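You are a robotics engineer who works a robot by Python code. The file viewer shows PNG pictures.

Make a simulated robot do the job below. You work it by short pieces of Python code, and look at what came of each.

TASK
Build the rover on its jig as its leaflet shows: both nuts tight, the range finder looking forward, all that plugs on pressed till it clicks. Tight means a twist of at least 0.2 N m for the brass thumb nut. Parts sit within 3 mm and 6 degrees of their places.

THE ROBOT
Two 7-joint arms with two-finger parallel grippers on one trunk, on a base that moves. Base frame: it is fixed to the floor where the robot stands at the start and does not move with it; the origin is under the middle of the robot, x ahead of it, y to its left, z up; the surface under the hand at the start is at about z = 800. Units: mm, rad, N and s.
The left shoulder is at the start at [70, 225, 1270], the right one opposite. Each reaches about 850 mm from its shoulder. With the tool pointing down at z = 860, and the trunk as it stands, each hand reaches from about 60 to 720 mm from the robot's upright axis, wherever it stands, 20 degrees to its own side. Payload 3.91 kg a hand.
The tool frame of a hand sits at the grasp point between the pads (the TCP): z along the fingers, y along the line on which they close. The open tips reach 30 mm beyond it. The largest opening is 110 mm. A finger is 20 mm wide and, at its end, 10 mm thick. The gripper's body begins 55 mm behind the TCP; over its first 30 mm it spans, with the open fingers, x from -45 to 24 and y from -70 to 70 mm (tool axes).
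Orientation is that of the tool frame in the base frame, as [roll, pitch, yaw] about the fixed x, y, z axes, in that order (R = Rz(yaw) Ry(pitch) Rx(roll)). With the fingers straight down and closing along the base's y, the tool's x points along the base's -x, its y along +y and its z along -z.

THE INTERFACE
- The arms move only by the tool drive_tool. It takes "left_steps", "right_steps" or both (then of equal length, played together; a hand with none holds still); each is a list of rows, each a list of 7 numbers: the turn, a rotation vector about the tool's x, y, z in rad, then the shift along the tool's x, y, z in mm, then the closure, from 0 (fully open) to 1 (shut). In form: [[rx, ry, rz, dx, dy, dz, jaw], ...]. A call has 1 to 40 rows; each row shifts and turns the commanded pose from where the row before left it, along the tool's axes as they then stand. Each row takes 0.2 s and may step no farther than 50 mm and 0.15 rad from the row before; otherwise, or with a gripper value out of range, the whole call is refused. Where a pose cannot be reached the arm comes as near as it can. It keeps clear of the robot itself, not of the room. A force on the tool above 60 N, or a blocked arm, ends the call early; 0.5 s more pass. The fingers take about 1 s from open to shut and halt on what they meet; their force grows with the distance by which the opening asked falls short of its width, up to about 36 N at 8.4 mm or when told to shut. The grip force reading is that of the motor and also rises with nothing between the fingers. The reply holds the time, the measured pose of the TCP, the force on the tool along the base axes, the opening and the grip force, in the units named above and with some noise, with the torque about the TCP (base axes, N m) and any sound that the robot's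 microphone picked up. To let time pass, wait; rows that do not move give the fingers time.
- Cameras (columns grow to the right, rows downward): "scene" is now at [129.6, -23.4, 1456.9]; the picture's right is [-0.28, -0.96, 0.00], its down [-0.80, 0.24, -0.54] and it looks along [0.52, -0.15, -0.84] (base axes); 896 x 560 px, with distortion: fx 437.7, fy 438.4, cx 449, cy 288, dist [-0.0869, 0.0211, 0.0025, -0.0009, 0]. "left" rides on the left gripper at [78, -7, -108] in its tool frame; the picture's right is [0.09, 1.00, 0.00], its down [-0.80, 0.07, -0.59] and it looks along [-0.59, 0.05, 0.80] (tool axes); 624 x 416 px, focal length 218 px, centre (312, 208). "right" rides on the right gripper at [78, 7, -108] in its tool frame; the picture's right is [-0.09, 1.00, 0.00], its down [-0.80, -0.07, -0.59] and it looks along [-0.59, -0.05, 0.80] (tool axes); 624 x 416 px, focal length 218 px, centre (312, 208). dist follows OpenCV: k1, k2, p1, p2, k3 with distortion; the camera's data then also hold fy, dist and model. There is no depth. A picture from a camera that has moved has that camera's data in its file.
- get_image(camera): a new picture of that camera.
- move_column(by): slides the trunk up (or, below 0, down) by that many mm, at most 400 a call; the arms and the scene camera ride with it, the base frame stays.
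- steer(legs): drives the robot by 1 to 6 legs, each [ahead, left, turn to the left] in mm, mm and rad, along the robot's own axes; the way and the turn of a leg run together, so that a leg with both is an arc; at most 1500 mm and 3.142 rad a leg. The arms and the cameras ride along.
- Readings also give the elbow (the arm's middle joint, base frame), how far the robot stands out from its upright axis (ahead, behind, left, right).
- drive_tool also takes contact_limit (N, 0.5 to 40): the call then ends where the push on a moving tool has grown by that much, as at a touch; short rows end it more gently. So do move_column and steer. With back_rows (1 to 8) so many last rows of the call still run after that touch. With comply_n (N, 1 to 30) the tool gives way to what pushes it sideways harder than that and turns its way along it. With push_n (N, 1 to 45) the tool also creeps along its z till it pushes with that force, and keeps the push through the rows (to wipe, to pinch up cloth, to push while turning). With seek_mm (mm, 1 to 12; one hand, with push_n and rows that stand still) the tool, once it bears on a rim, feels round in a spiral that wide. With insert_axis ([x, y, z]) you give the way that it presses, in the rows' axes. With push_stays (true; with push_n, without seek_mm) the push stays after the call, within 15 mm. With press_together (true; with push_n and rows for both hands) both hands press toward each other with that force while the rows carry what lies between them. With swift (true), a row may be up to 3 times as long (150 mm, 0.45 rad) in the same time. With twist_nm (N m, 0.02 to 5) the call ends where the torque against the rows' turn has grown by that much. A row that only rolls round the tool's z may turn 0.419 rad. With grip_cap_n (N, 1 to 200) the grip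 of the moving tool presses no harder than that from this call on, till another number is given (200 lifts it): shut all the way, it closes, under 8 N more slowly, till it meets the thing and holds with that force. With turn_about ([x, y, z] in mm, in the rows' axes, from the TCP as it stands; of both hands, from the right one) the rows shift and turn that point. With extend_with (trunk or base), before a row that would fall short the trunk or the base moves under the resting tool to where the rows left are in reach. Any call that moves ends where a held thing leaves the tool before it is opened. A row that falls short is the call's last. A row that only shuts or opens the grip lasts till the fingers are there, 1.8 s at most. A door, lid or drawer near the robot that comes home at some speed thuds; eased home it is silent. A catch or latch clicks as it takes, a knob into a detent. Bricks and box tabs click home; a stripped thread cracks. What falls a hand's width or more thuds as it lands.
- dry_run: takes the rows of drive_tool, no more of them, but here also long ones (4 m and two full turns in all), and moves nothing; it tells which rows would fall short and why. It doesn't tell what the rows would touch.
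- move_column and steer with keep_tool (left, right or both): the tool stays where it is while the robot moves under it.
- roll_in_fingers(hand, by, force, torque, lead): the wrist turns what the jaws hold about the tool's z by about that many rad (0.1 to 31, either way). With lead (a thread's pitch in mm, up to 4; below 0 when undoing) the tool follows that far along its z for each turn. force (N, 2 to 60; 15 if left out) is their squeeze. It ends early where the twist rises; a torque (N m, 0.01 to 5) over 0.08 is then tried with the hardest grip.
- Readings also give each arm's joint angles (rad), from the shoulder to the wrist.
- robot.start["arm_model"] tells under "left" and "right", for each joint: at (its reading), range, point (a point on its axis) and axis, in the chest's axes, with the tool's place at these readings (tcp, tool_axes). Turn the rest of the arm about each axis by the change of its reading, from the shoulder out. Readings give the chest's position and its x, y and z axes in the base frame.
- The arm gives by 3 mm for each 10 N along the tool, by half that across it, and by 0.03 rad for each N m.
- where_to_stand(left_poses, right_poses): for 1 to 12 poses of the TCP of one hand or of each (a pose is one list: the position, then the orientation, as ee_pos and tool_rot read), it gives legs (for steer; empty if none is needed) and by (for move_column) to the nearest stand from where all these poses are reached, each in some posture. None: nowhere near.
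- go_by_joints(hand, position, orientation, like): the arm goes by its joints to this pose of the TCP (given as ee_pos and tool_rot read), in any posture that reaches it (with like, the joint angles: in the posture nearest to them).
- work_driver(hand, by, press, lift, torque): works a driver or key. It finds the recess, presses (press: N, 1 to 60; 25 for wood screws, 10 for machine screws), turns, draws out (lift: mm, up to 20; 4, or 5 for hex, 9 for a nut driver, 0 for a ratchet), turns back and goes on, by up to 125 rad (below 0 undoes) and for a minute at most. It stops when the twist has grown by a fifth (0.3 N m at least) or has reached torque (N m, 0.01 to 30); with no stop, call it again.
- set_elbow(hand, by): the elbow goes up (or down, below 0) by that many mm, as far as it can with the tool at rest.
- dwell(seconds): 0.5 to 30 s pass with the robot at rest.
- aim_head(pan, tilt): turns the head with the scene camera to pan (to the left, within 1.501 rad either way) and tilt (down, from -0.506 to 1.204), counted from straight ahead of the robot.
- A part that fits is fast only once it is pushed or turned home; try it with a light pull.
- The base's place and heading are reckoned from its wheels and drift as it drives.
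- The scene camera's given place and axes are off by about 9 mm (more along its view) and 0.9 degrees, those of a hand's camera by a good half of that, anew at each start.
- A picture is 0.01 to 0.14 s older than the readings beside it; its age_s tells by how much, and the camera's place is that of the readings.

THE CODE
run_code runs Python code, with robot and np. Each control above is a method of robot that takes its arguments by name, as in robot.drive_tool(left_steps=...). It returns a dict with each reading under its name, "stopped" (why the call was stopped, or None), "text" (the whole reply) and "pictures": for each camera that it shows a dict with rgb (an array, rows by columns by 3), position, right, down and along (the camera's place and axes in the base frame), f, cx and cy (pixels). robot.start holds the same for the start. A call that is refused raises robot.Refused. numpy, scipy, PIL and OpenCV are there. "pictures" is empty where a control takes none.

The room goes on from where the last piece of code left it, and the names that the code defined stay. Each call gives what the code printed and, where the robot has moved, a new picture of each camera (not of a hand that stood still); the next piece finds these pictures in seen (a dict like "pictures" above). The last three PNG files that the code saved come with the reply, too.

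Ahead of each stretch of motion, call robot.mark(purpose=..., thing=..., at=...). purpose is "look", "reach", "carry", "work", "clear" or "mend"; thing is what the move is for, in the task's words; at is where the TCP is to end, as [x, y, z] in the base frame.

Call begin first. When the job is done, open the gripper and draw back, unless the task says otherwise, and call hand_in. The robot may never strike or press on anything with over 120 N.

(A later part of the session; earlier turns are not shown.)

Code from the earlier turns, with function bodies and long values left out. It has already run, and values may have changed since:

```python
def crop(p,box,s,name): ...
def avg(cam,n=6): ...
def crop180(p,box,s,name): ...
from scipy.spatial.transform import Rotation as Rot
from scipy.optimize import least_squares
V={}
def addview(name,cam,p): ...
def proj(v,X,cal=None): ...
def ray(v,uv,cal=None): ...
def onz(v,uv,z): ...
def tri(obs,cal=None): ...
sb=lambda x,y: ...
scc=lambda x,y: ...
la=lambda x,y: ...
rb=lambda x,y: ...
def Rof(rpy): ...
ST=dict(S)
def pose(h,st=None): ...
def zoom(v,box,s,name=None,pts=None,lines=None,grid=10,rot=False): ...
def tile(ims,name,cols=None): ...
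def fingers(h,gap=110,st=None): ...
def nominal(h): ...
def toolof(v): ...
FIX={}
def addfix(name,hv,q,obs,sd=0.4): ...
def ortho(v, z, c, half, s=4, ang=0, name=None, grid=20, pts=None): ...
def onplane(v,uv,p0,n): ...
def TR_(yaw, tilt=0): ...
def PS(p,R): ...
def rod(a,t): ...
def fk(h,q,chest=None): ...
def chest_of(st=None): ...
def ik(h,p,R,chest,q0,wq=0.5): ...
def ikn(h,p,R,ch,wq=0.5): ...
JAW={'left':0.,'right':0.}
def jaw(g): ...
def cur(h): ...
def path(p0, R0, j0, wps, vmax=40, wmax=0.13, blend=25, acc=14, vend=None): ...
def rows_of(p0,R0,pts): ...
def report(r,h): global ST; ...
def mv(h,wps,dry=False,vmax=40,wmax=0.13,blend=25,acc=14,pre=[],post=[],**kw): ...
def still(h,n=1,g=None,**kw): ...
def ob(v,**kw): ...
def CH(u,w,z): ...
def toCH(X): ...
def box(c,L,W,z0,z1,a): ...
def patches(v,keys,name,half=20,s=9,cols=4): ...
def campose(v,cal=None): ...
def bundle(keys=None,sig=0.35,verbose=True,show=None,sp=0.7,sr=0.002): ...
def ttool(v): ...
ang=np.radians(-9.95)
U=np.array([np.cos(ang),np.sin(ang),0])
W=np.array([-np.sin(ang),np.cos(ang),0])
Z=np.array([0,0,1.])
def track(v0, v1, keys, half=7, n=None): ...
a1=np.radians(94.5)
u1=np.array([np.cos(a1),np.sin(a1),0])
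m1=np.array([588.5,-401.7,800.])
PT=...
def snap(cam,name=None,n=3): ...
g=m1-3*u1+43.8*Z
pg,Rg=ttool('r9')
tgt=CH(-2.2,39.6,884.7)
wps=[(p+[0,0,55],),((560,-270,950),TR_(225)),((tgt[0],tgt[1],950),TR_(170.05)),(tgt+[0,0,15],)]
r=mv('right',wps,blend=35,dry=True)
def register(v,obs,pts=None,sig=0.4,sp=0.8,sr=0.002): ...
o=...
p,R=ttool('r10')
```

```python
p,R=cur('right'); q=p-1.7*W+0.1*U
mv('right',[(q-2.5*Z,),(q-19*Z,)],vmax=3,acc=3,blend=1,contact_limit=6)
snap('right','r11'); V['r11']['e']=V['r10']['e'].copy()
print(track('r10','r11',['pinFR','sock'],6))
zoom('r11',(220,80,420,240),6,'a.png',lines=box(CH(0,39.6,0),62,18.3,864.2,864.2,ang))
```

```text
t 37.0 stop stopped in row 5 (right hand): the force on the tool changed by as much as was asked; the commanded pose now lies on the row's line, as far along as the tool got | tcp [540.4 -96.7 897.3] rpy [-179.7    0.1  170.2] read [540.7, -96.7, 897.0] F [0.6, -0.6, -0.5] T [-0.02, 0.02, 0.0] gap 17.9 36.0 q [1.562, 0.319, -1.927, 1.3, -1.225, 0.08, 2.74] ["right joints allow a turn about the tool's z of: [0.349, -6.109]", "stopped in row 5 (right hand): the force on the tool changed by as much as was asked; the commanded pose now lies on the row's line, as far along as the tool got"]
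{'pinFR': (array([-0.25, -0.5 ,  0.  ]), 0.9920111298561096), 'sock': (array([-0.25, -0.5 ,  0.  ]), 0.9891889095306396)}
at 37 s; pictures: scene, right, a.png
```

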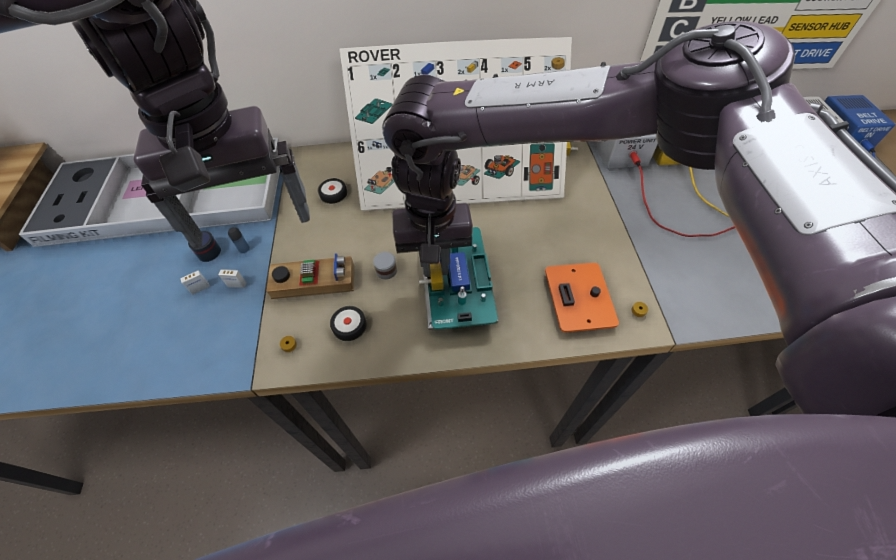

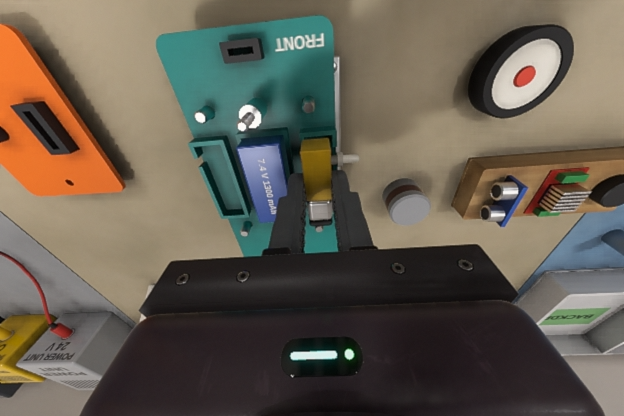

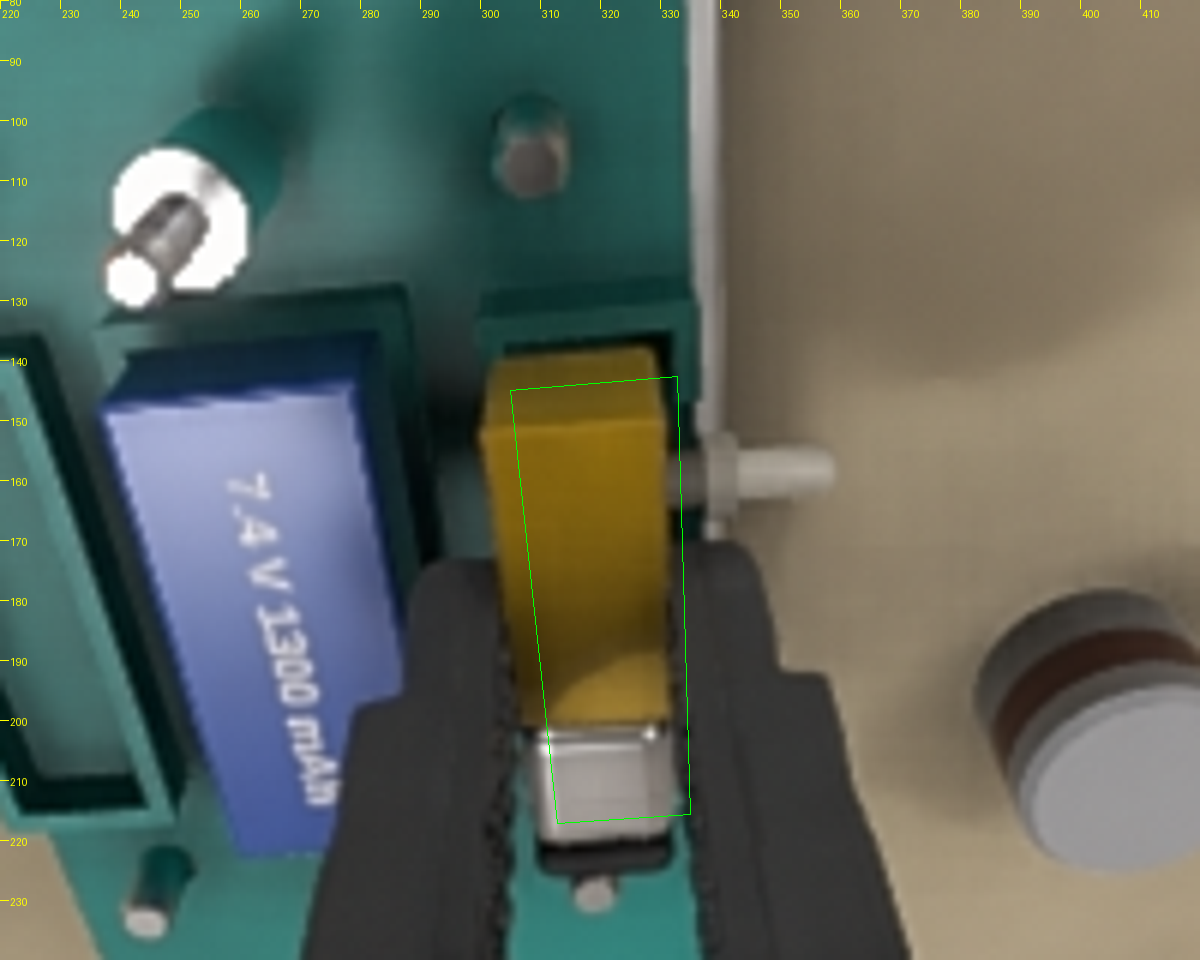

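```python
def autoreg(v1,v0,keys,half=6,thr=0.8):
    t=track(v0,v1,keys,half); o={k:tuple(proj(v1,PT[k]+d)) for k,(d,m) in t.items() if m>thr}
    if len(o)<len(keys): print('weak',{k:round(m,2) for k,(d,m) in t.items()})
    register(v1,o); return ttool(v1)
def rel(h,d,n=1,**kw):
    p,R=cur(h); d=R.T@np.array(d,float)/n
    return report(robot.drive_tool(**{h+'_steps':[[0,0,0]+[float(x) for x in d]+[JAW[h]]]*n},**kw),h)
K=['pinFR','sock','studF','pinBR','pinFL']
p,R=autoreg('r11','r10',K,5); goal=CH(-2.3,39.6,p[2]); print(goal-p)
rel('right',0.8*(goal-p))
snap('right','r12'); p,R=autoreg('r12','r10',K,5); err=(goal-p)[:2]; print(err)
if np.linalg.norm(err)<0.7:
    rel('right',[0,0,-15],6,contact_limit=6)
    snap('right','r13'); p,R=autoreg('r13','r10',K,5)
    zoom('r13',(220,80,420,240),6,'a.png',lines=box(CH(0,39.6,0),62,18.3,864.2,864.2,ang))
```

```text
weak {'pinFR': 0.99, 'sock': 0.99, 'studF': 0.96, 'pinBR': 0.98, 'pinFL': 0.75}
r11 e [0.03 0.03 0.06] [-0.07  1.1  -0.11] res [0.3 2.  0.5 0.2] tool in CH [ -2.6   37.34 897.14] [-179.77    0.06  170.23]
[0.68 2.18 0.  ]
t 37.5 stop None | tcp [542.4 -93.4 898.7] rpy [-179.7    0.1  170.1] read [541.2, -94.7, 897.1] F [-0.2, -0.3, -0.4] T [-0.01, 0.01, -0.02] gap 17.9 36.1 q [1.562, 0.312, -1.925, 1.293, -1.225, 0.082, 2.74] ["right joints allow a turn about the tool's z of: [0.349, -6.109]"]
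weak {'pinFR': 0.98, 'sock': 0.99, 'studF': 0.96, 'pinBR': 0.97, 'pinFL': 0.79}
r12 e [0.01 0.02 0.09] [-1.15 -0.49 -1.46] res [0.5 2.  0.4 0.2] tool in CH [ -2.02  39.24 897.27] [-179.74    0.12  170.19]
[-0.21  0.4 ]
t 39.4 stop stopped in row 6 (right hand): the force on the tool changed by as much as was asked; the commanded pose now lies on the row's line, as far along as the tool got | tcp [540.6 -94.4 886.3] rpy [-179.9   -0.   170.3] read [540.2, -94.4, 885.3] F [-0.2, 1.2, -0.2] T [0.06, 0.03, 0.03] gap 17.9 36.3 q [1.541, 0.309, -1.927, 1.279, -1.213, 0.072, 2.731] ["right joints allow a turn about the tool's z of: [0.349, -6.109]", "stopped in row 6 (right hand): the force on the tool changed by as much as was asked; the commanded pose now lies on the row's line, as far along as the tool got"]
weak {'pinFR': 0.99, 'sock': 0.99, 'studF': 0.89, 'pinBR': 0.98, 'pinFL': 0.67}
r13 e [-0.02  0.02  0.1 ] [-0.23  0.46  0.56] res [0.8 2.9 0.3 0.3] tool in CH [ -2.89  39.01 886.81] [-179.89   -0.06  170.41]
at 39 s; pictures: scene, right, a.png
```

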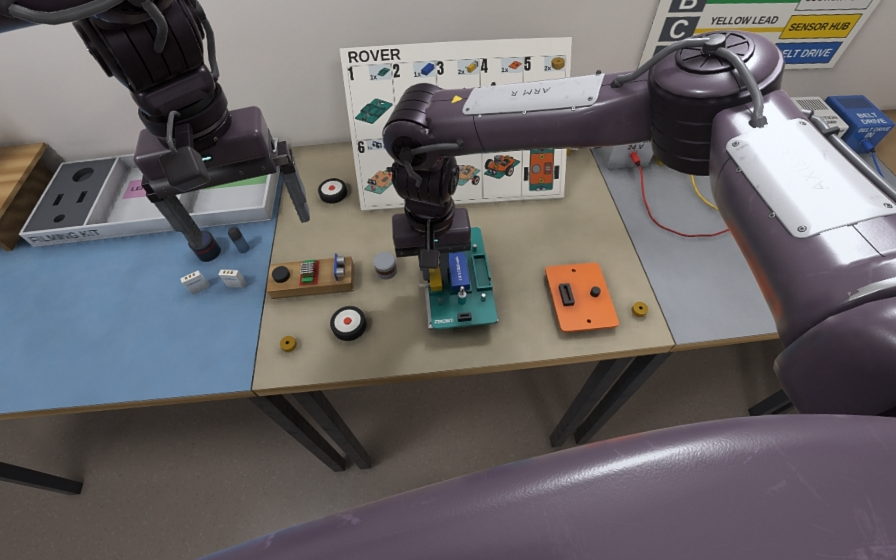

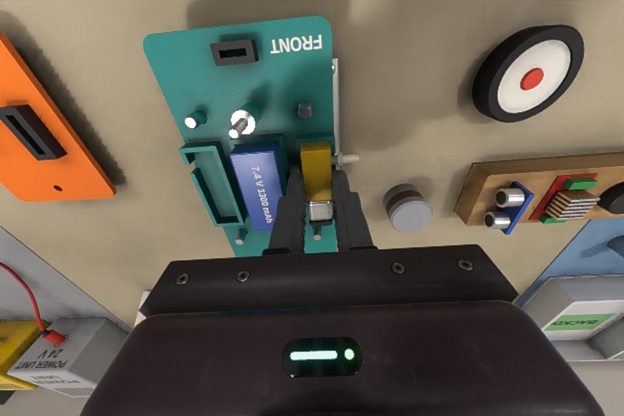

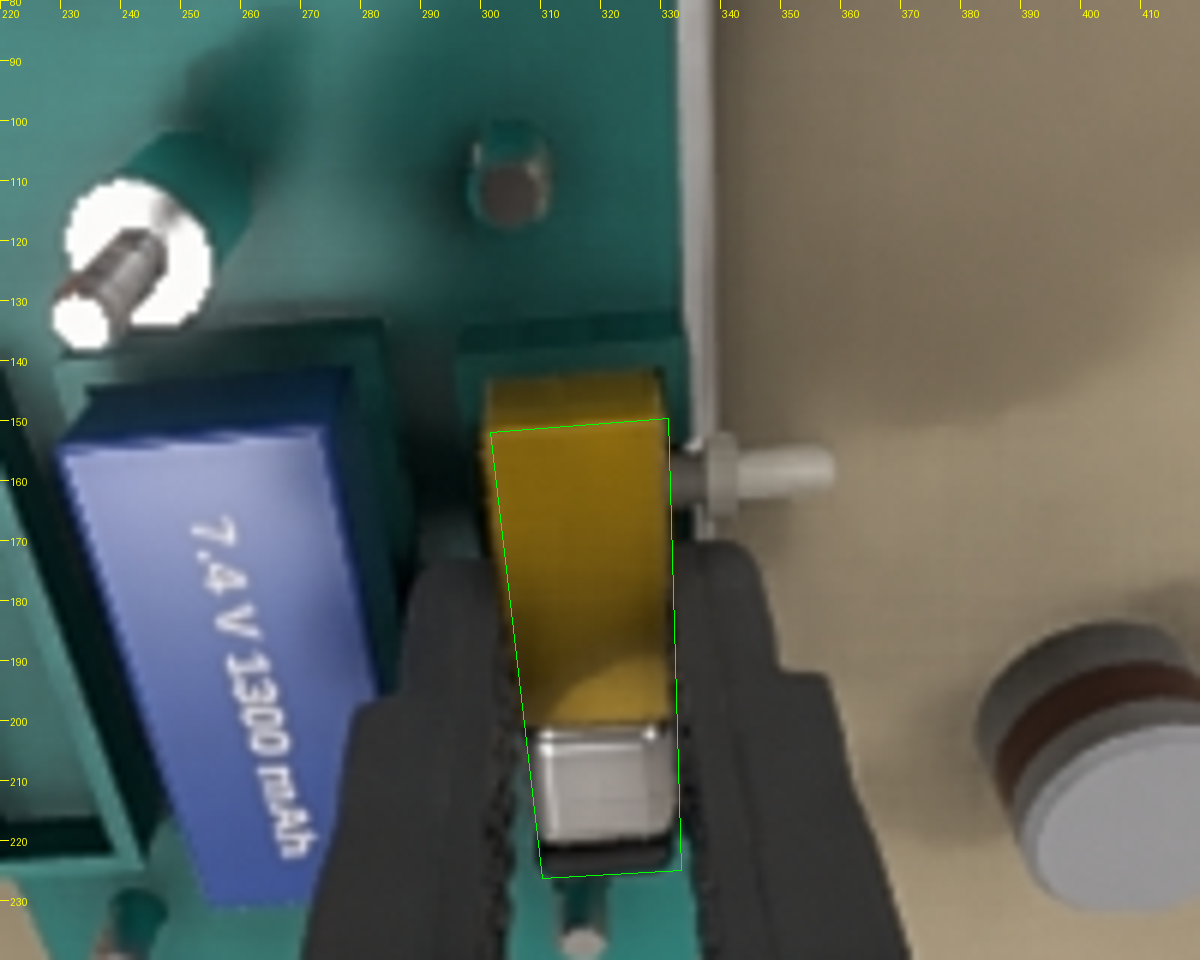

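```python
tu=np.array([0.985,-0.174,0]); tw=np.array([0.174,0.985,0])
for uv in [(578,124.5),(280,149),(252,390),(673,345)]:
    X=onz('s0',uv,800); print(X,X@tu,X@tw)
for uv in [(365,468),(371,466),(555,446),(550,438)]: print('leg',onz('s0',uv,0))
# column front edges: vertical planes seen from two views
def vline(v,uv1,uv2):
    t,d1=ray(v,uv1); _,d2=ray(v,uv2); return t,d1,d2
print(tri({'r1':(520,77),'r8':(523,46)}),tri({'r1':(509,129),'r8':(510,111)}),tri({'r1':(508.5,152),'r8':(508,141)}))
m2=np.array([844.4,-478.5,800]); R2=TR_(252.5,14); g2=m2+13.5*Z-30*R2[:,2]; print(g2)
for off in [(190,-90,-100),(205,-90,-100),(215,-90,-100),(215,-90,-140),(230,-90,-100),(230,-90,-50)]:
    ch=(np.array([5.2,-1.3,1269.7])+off+[3,0,-2],chest_of()[1])
    q,e=ikn('right',g2,R2,ch); q2,e2=ikn('right',g2+40*Z,R2,ch);  q3,e3=ikn('right',CH(0,-47,884),TR_(260,14),ch); q4,e4=ikn('right',CH(0,-47,934),TR_(260,14),ch)
    print(off,round(e,1),q,round(e2,1),q2,round(e3,1),q3,round(e4,1),q4)
zoom('r7',(0,110,220,300),6,'a.png',grid=20)
zoom('r1',(440,0,624,200),6,'b.png',grid=20); zoom('r8',(440,0,624,200),6,'c.png',grid=20)
```

```text
[ 913.61 -551.44  800.  ] 995.8534663669923 -384.1998588284567
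[1041.18  155.13  800.  ] 998.5659698869172 333.97010527259636
[449.38 235.93 800.  ] 401.58937766932314 310.5861547968345
[ 328.54 -446.75  800.  ] 401.34236807899964 -382.88663314528213
leg [477.55 195.71   0.  ]
leg [478.41 176.     0.  ]
leg [ 371.25 -409.96    0.  ]
leg [ 399.89 -404.32    0.  ]
[-44.63 -86.82 268.59] [-33.79  73.93 291.15] [-82.37 198.1  251.34]
[ 842.22 -485.42  842.61]
(190, -90, -100) 0.0 [ 1.56  0.45 -2.32  0.41 -1.05  0.89  0.51] 0.0 [ 1.65  0.47 -2.32  0.46 -1.14  0.89  0.47] 0.0 [ 1.73  0.81 -1.86  2.32 -1.13 -0.06  1.66] 0.0 [ 1.96  0.81 -1.89  2.38 -1.11  0.12  1.75]
(205, -90, -100) 0.0 [ 1.56  0.54 -2.08  0.51 -1.2   0.67  0.39] 0.0 [ 1.65  0.57 -2.08  0.56 -1.27  0.66  0.38] 0.0 [ 1.75  0.82 -1.88  2.37 -1.12 -0.07  1.7 ] 0.0 [ 1.95  0.82 -1.86  2.43 -1.13  0.11  1.79]
(215, -90, -100) 0.0 [ 1.5   0.6  -1.79  0.51 -1.33  0.43  0.26] 0.0 [ 1.64  0.64 -1.97  0.66 -1.3   0.54  0.37] 0.0 [ 1.73  0.82 -1.86  2.41 -1.13 -0.09  1.72] 0.0 [ 1.93  0.83 -1.84  2.46 -1.15  0.1   1.81]
(215, -90, -140) 0.0 [ 1.64  0.64 -1.97  0.66 -1.3   0.54  0.37] 0.0 [ 1.79  0.65 -2.14  0.74 -1.28  0.66  0.45] 0.0 [ 1.91  0.83 -1.86  2.45 -1.13  0.06  1.8 ] 0.0 [ 2.1   0.84 -1.83  2.48 -1.14  0.26  1.87]
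(230, -90, -100) 0.0 [ 1.51  0.72 -1.77  0.73 -1.3   0.38  0.35] 0.0 [ 1.67  0.74 -1.95  0.83 -1.28  0.49  0.44] 0.0 [ 1.74  0.82 -1.87  2.45 -1.13 -0.11  1.76] 0.0 [ 1.94  0.83 -1.83  2.51 -1.14  0.09  1.86]
(230, -90, -50) 0.0 [ 1.42  0.66 -1.81  0.63 -1.2   0.42  0.34] 0.0 [ 1.49  0.71 -1.75  0.7  -1.29  0.37  0.34] 0.0 [ 1.49  0.83 -1.83  2.37 -1.13 -0.29  1.62] 0.0 [ 1.74  0.82 -1.87  2.45 -1.13 -0.11  1.76]
at 39 s; pictures: a.png, b.png, c.png
```

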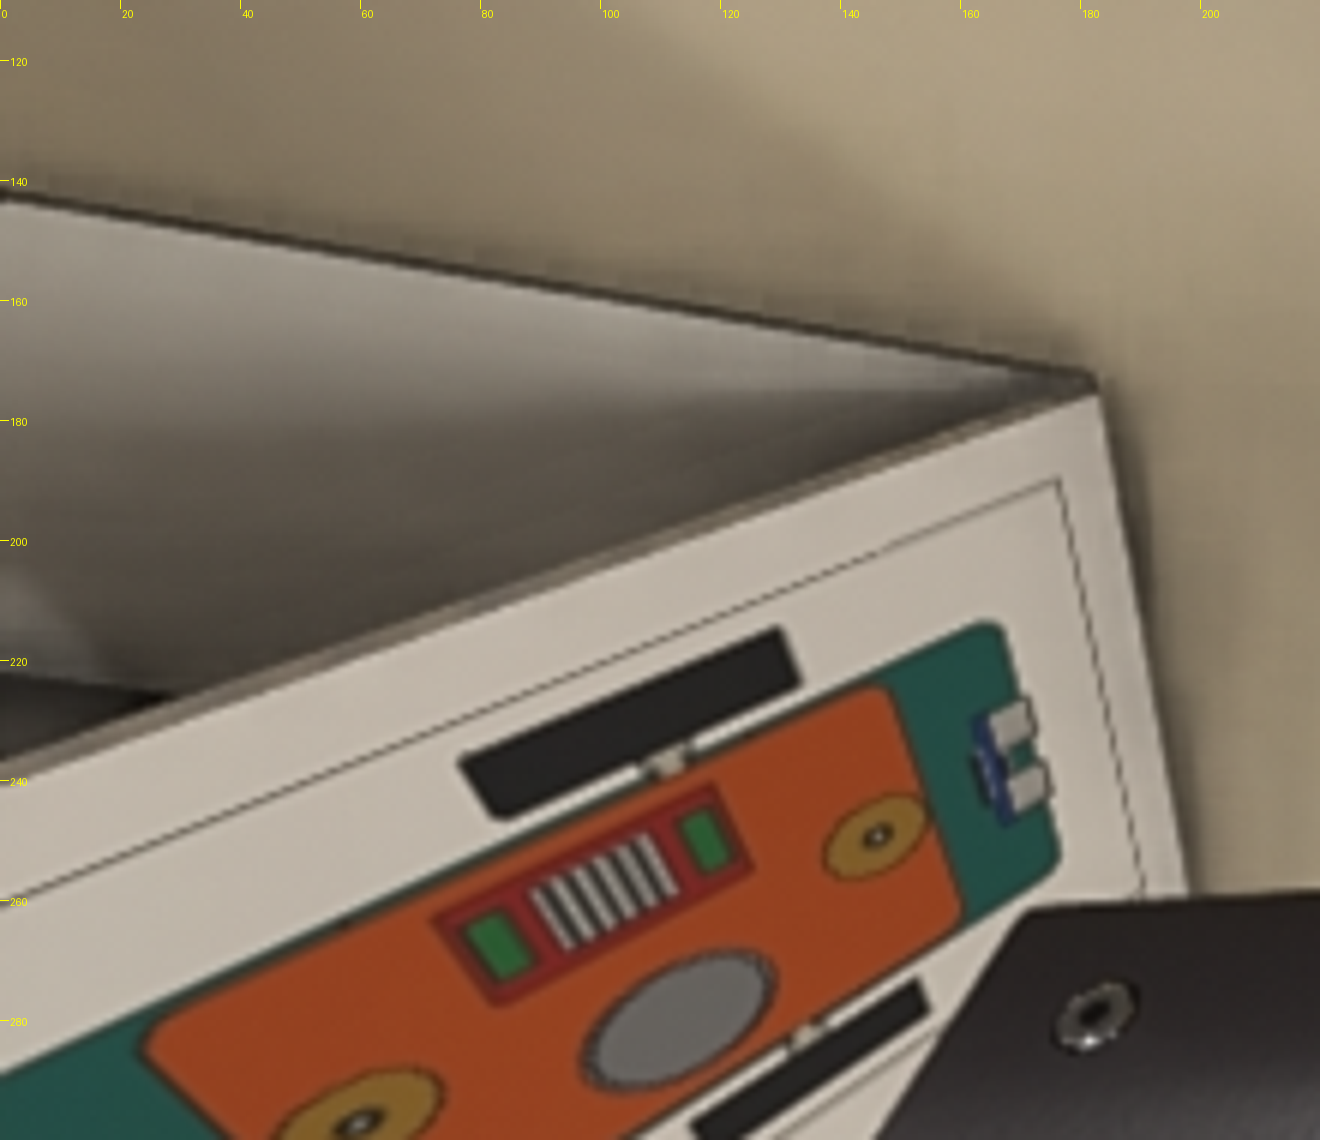

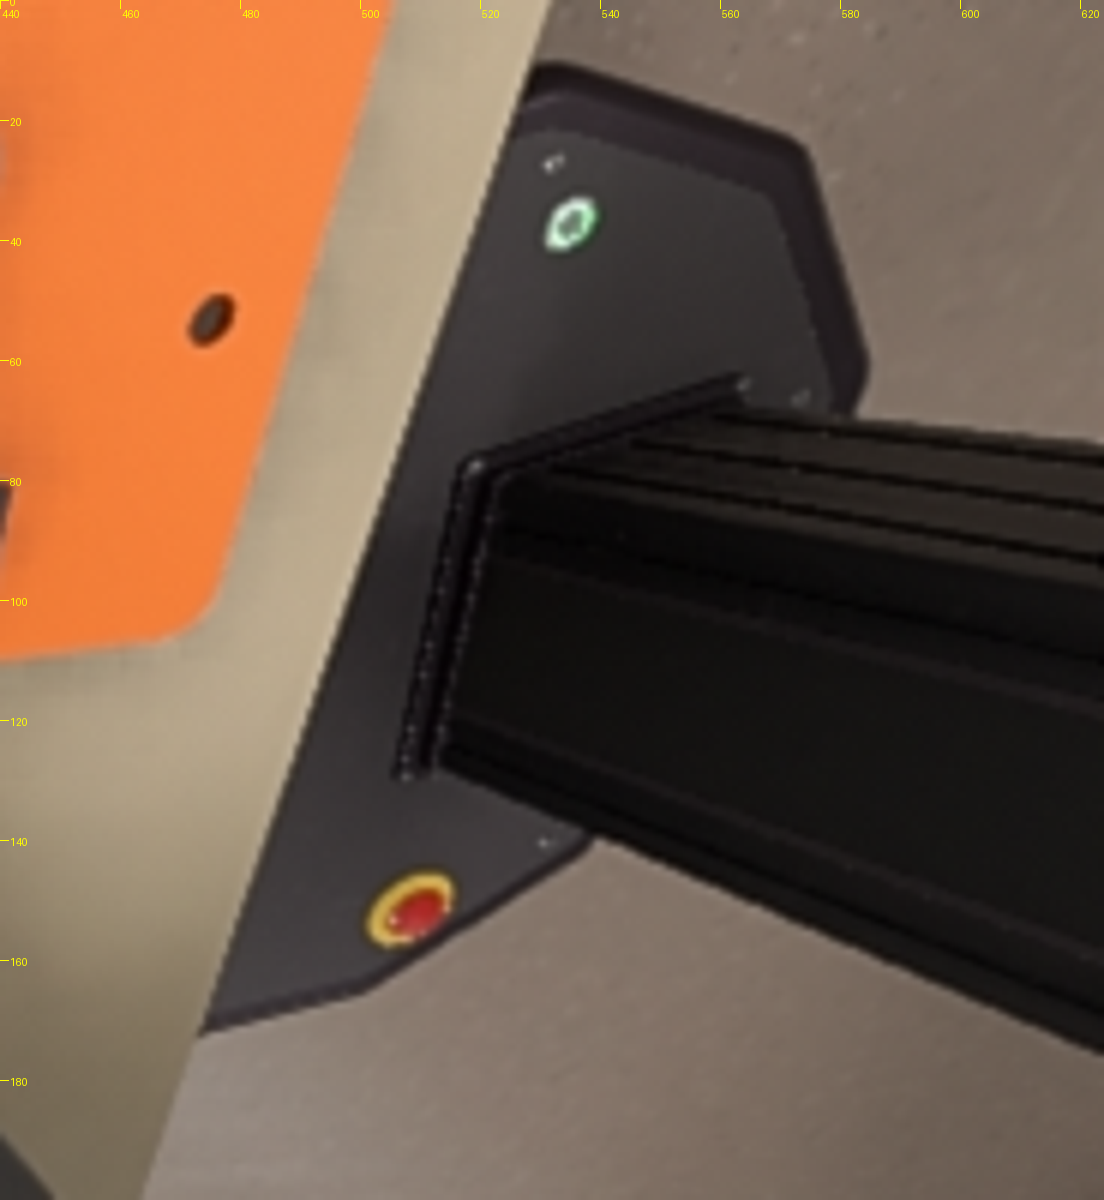

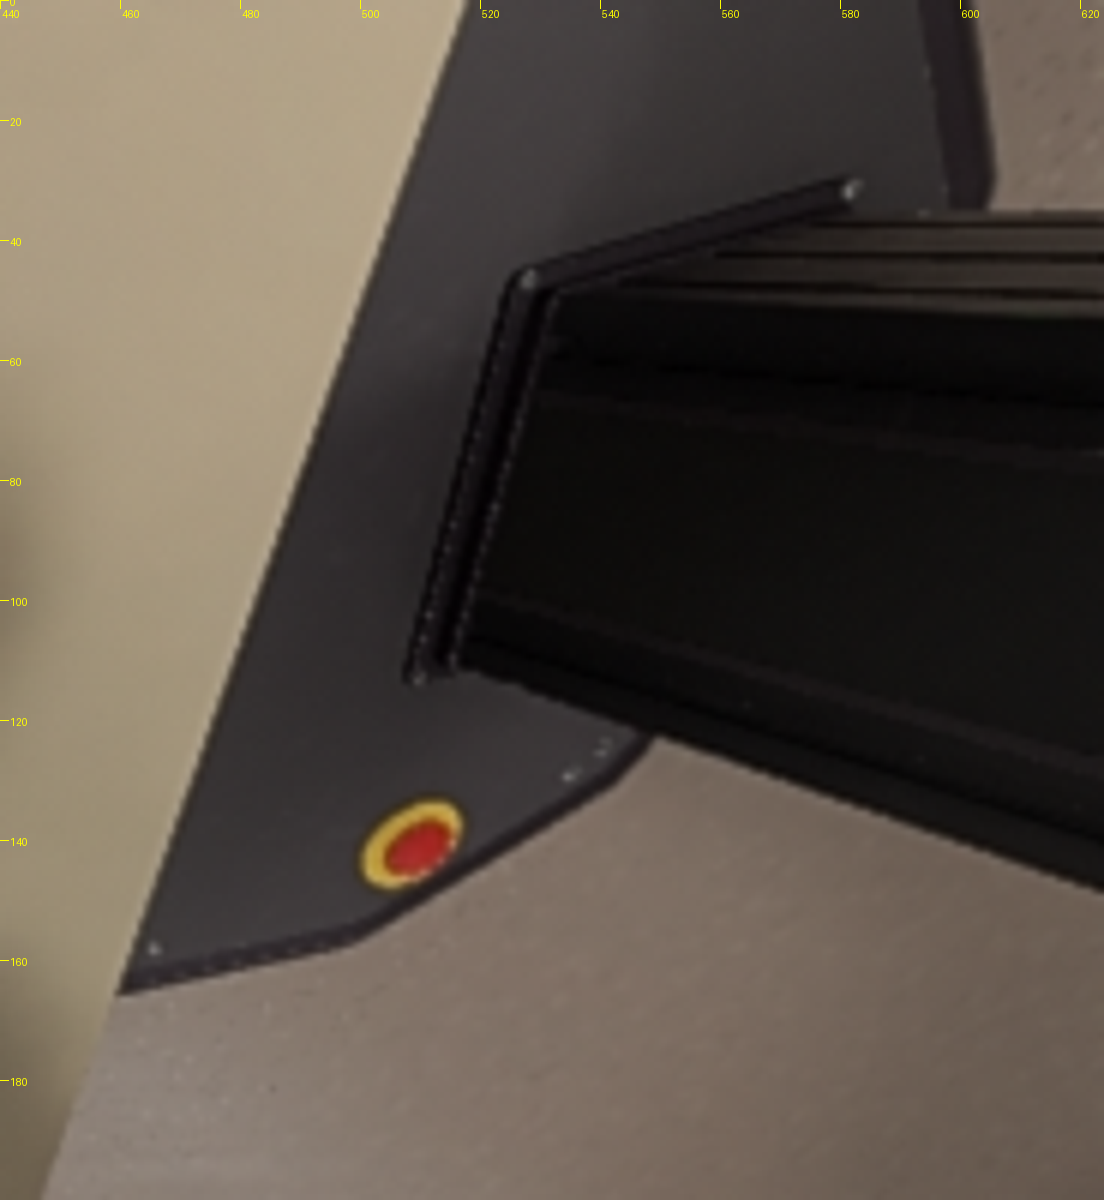

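```python
EST={}
def meas(h):
    p,R=cur(h); p2,R2_=pose(h); return (p+p2+[0,0,1])/2,Rot.from_matrix(np.array([R,R2_])).mean().as_matrix()
def fuse(h,m,k):
    p,R=EST[h]; EST[h]=((1-k)*p+k*m[0],Rot.from_matrix(np.array([R,m[1]])).mean([1-k,k]).as_matrix())
EST['right']=meas('right'); fuse('right',ttool('r13'),0.6); EST['left']=meas('left')
def play(h,rows,**kw):
    r=robot.drive_tool(**{h+'_steps':rows},**kw); JAW[h]=rows[-1][6]; report(r,h)
    p,R=EST[h]
    for w in rows: p=p+R@np.array(w[3:6]); R=R@Rot.from_rotvec(w[:3]).as_matrix()
    EST[h]=(p,R); m=meas(h)
    if r['stopped'] or any(k in kw for k in ('push_n','comply_n','turn_about')) or np.linalg.norm(m[0]-p)>4: EST[h]=m
    else: fuse(h,m,0.35)
    return r
def mv(h,wps,dry=False,vmax=40,wmax=0.13,blend=25,acc=14,pre=[],post=[],**kw):
    p0,R0=EST[h]; rows=pre+rows_of(p0,R0,path(p0,R0,pre[-1][6] if pre else JAW[h],wps,vmax,wmax,blend,acc))+post
    if dry:
        r=robot.dry_run(**{h+'_steps':rows}); print(len(rows),r['text']); return 'short' not in r['text']
    return play(h,rows,**kw)
def still(h,n=1,g=None,**kw): return play(h,[[0,0,0,0,0,0,JAW[h] if g is None else jaw(g)]]*n,**kw)
def rel(h,d,n=1,**kw):
    d=EST[h][1].T@np.array(d,float)/n
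    return play(h,[[0,0,0]+[float(x) for x in d]+[JAW[h]]]*n,**kw)
def mark(pu,th,at): robot.mark(purpose=pu,thing=th,at=[float(x) for x in at])
p,R=EST['right']
wps=[(p+[0,0,25],),(p+[0,0,80],),((500,-425,1070),R2,78)]
if mv('right',wps,blend=45,dry=True):
    mark('clear','motor',p+[0,0,70])
    still('right',1,22.5)
    mark('reach','second motor',g2)
    mv('right',wps,blend=45)
    snap('scene','s14'); snap('left','l14')
    tile([zoom('s14',(405,215,510,335),7,lines=box(CH(0,39.6,0),62,18.3,864.2,864.2,ang)),zoom('l14',(100,20,215,180),5)],'a.png')
```

```text
16 every row is in reach
t 40.2 stop None | tcp [541.  -94.2 884.6] rpy [-179.8   -0.   170.2] read [540.9, -95.4, 885.7] F [0.1, 0.2, 0.3] T [0.04, -0.01, 0.01] gap 22.9 0.1 q [1.539, 0.309, -1.929, 1.279, -1.211, 0.07, 2.73] ["right joints allow a turn about the tool's z of: [0.349, -6.109]"]
t 44.6 stop None | tcp [ 497.7 -424.6 1068.6] rpy [ 179.8   14.3 -107.7] read [497.3, -424.4, 1068.5] F [0.1, -0.8, -0.4] T [-0.01, 0.01, 0.01] gap 78.2 0.1 q [2.157, 1.192, -2.166, 1.477, -1.408, 0.419, 0.576] ["right joints allow a turn about the tool's z of: [2.443, -3.665]"]
at 45 s; pictures: scene, right, a.png
```

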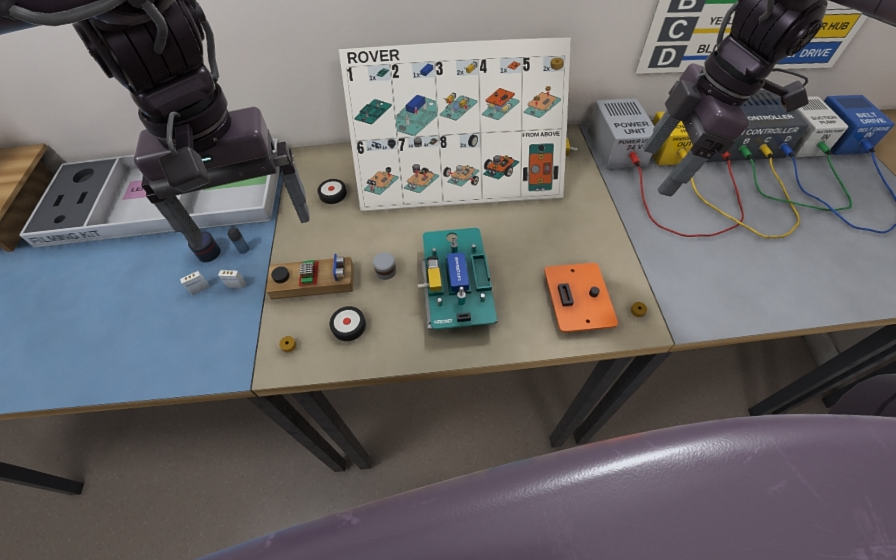

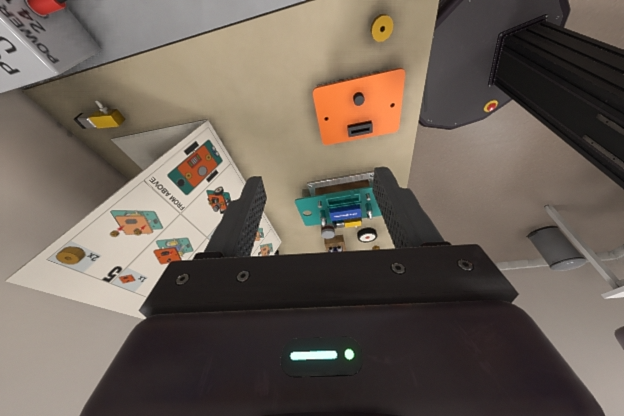

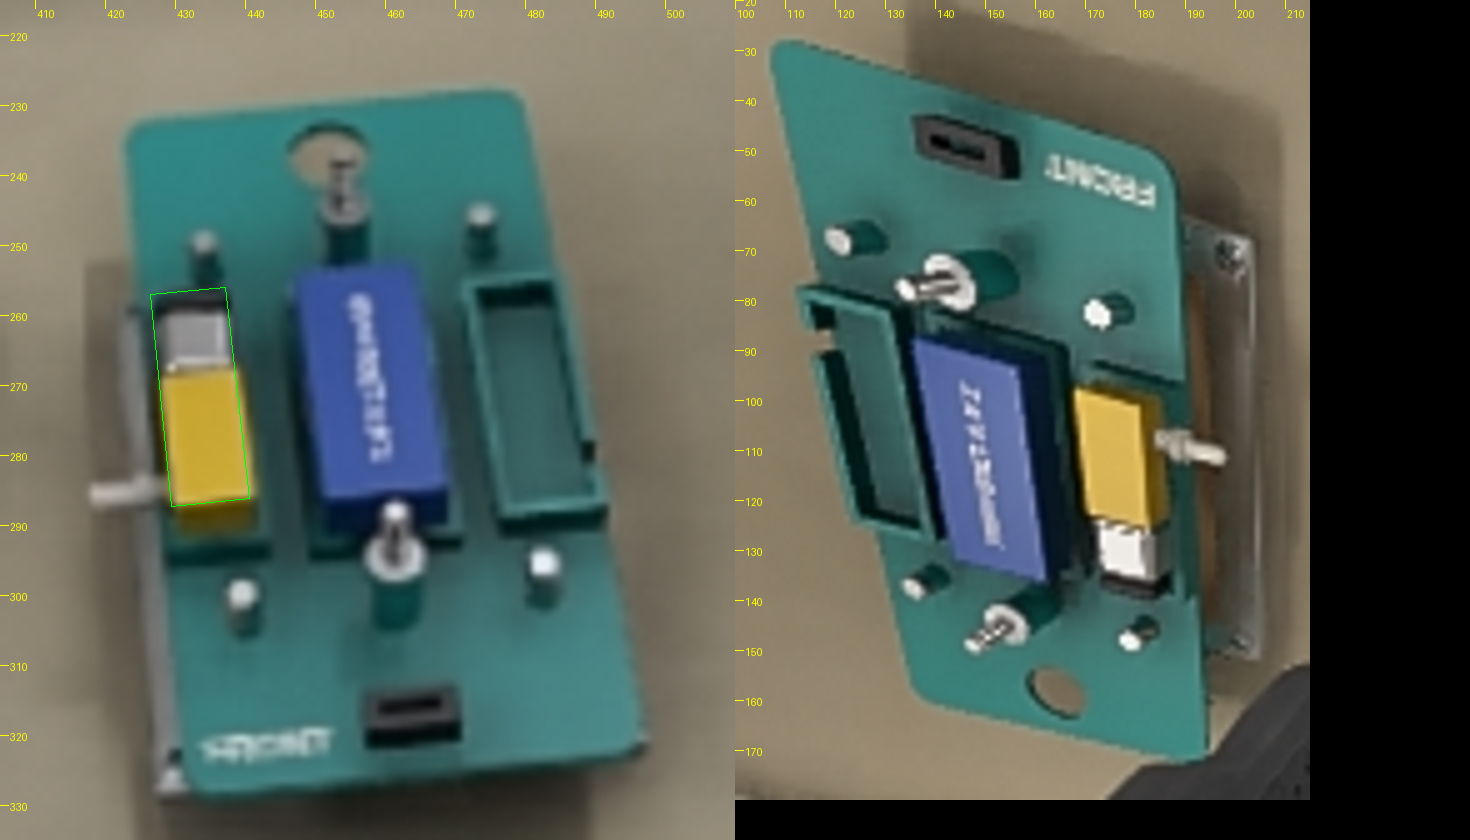

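```python
snap('right','r14')
autoreg('r14','r1',['dh_near','dh_far','rearhole'],7)
TRc=tri({'r14':(6.5,281),'s0':(330+1204/5,30+41/5)}); print('leaflet top right',TRc)
print('wall',onz('r14',(23,90),800)@tu,onz('r14',(112,166),800)@tu,'base plate corner',onz('r14',(112,139.5),802))
tile([zoom('r14',(60,85,150,155),9),ortho('r14',822,m2,(50,45),7,np.radians(-17.5),grid=10)],'a.png')
zoom('s14',(640,0,860,210),5,'b.png',grid=20)
```

```text
weak {'dh_near': 0.94, 'dh_far': 0.94, 'rearhole': 0.66}
r14 e [-0.06  0.01  0.01] [-0.37 -0.49  0.19] res [0.1 0.1] tool in CH [  11.94 -294.58 1068.76] [ 179.86   14.22 -107.71]
leaflet top right [ 836.53 -439.   1062.93]
wall 993.028744477626 999.0876112300888 base plate corner [ 876.59 -446.38  802.  ]
at 45 s; pictures: a.png, b.png
```

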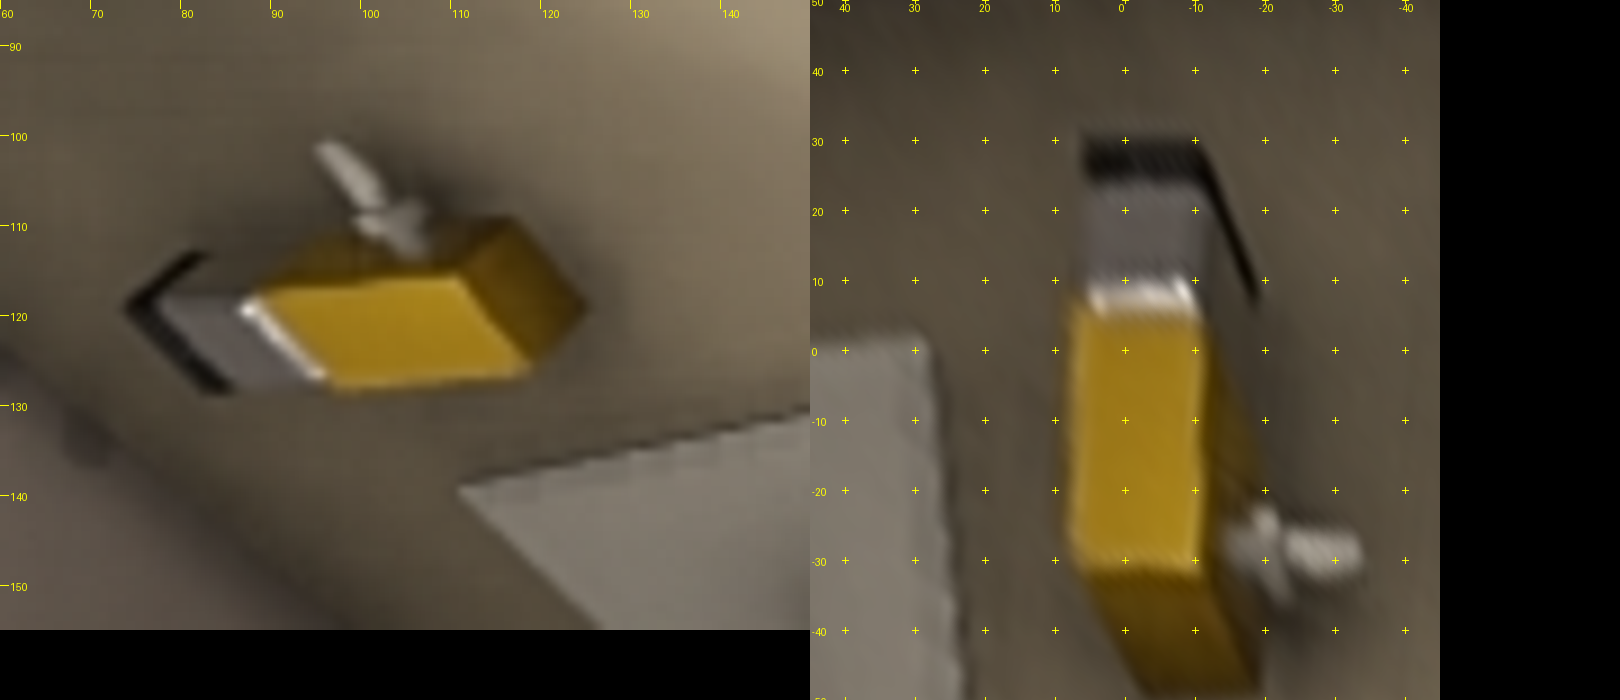

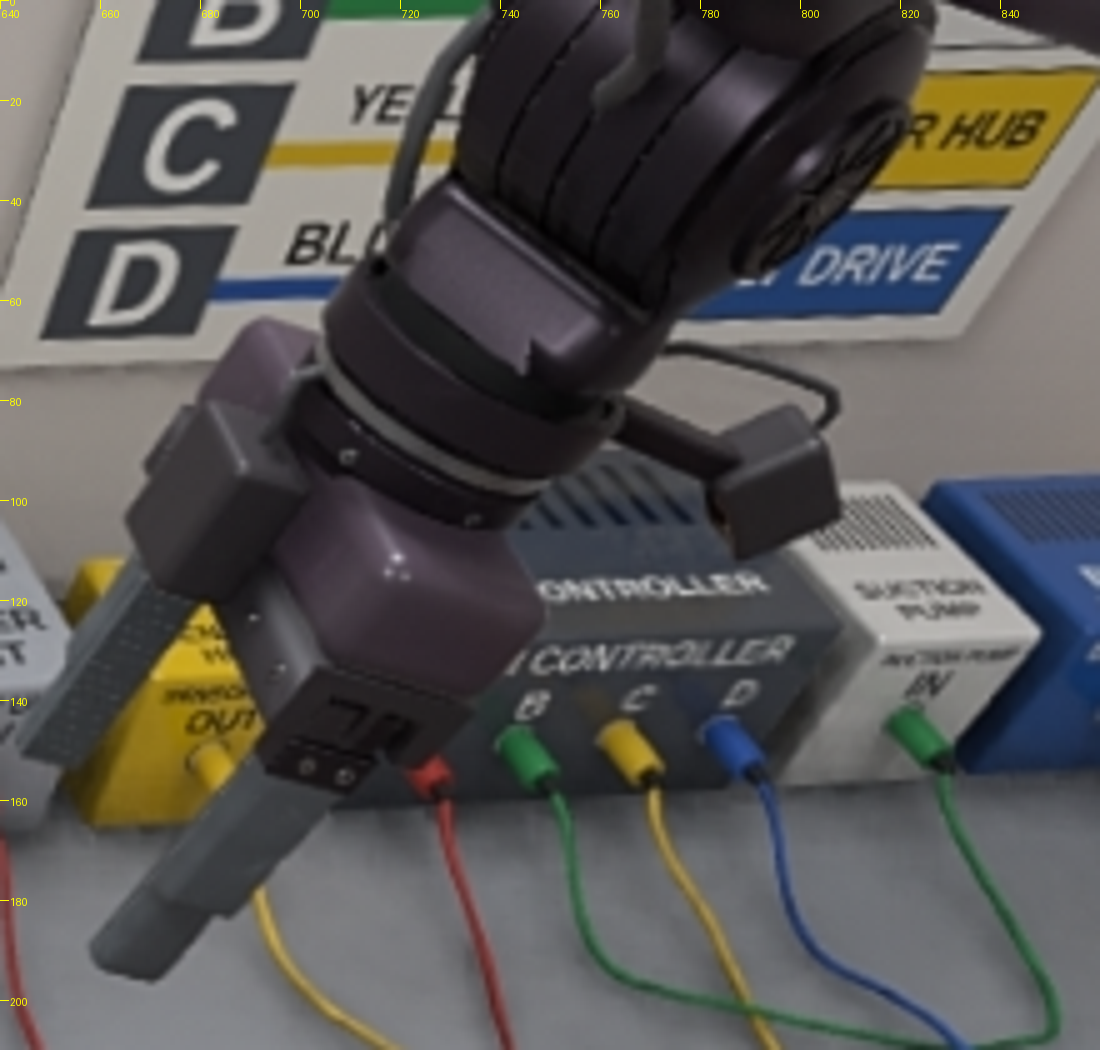

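```python
r=robot.steer(legs=[[220,-85,0]]); report(r,'right'); print(r['robot x, y, heading'])
if not r['stopped']:
    r=robot.move_column(by=-90); report(r,'right'); print(r['text'])
EST={h:meas(h) for h in ('left','right')}
snap('right','r15'); snap('left','l15'); snap('scene','s15')
m2=np.array([843.6,-480,800]); a2=np.radians(-18.3)
zoom('r15',(0,0,624,416),2.5,'a.png',pts=[PT[k] for k in PT if k not in FIX],lines=box(m2,62,18.3,822,822,a2),grid=50)
zoom('s15',(150,100,750,520),2.5,'b.png',pts=[PT[k] for k in PT if k not in FIX],grid=50)
```

```text
t 47.2 stop None | tcp [ 718.1 -505.9 1068.1] rpy [ 180.    14.2 -107.2] read [716.2, -506.4, 1067.6] F [-0.1, -0.6, 0.2] T [0.01, -0.04, 0.02] gap 78.2 0.0 q [2.157, 1.194, -2.166, 1.478, -1.408, 0.417, 0.578] []
[214.4, -81.8, 0.008]
t 48.9 stop None | tcp [ 717.2 -504.6  978.7] rpy [ 180.    14.3 -107.3] read [716.4, -505.0, 978.3] F [0.1, 0.3, 0.3] T [0.01, 0.02, 0.01] gap 78.2 0.0 q [2.161, 1.194, -2.168, 1.48, -1.407, 0.419, 0.578] []
t: 48.9
left_ee_pos: [713.4, 38.2, 1033.3]
left_tool_rot: [3.138, -0.001, -3.133]
left_wrist_force: [0.3, 0.1, -0.7]
left_ft_torque: [-0.03, 0.03, -0.02]
left_finger_gap: 110.0
left_grasp_force: 0.0
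left_joint angles: [2.098, 0.48, -1.902, 1.653, -1.461, 0.454, 2.69]
left_elbow: [524.6, 263.8, 1310.5]
right_ee_pos: [716.4, -505.0, 978.3]
right_tool_rot: [-3.142, 0.248, -1.873]
right_wrist_force: [0.1, 0.3, 0.3]
right_ft_torque: [0.01, 0.02, 0.01]
right_finger_gap: 78.2
right_grasp_force: 0.0
right_joint angles: [2.161, 1.194, -2.168, 1.48, -1.407, 0.419, 0.578]
right_elbow: [402.1, -582.7, 1239.2]
trunk travel left (down, up): [-674.0, 266.0]
robot x, y, heading: [214.4, -81.7, 0.008]
stands out: [552.0, 265.0, 419.0, 567.0]
chest position: [221.3, -85.6, 1178.5]
chest axes: [[1.0, 0.0071, -0.0038], [-0.0071, 1.0, 0.0013], [0.0038, -0.0013, 1.0]]
head pan, tilt: [-0.288, 0.991]
at 49 s; pictures: scene, right, left, a.png, b.png
```

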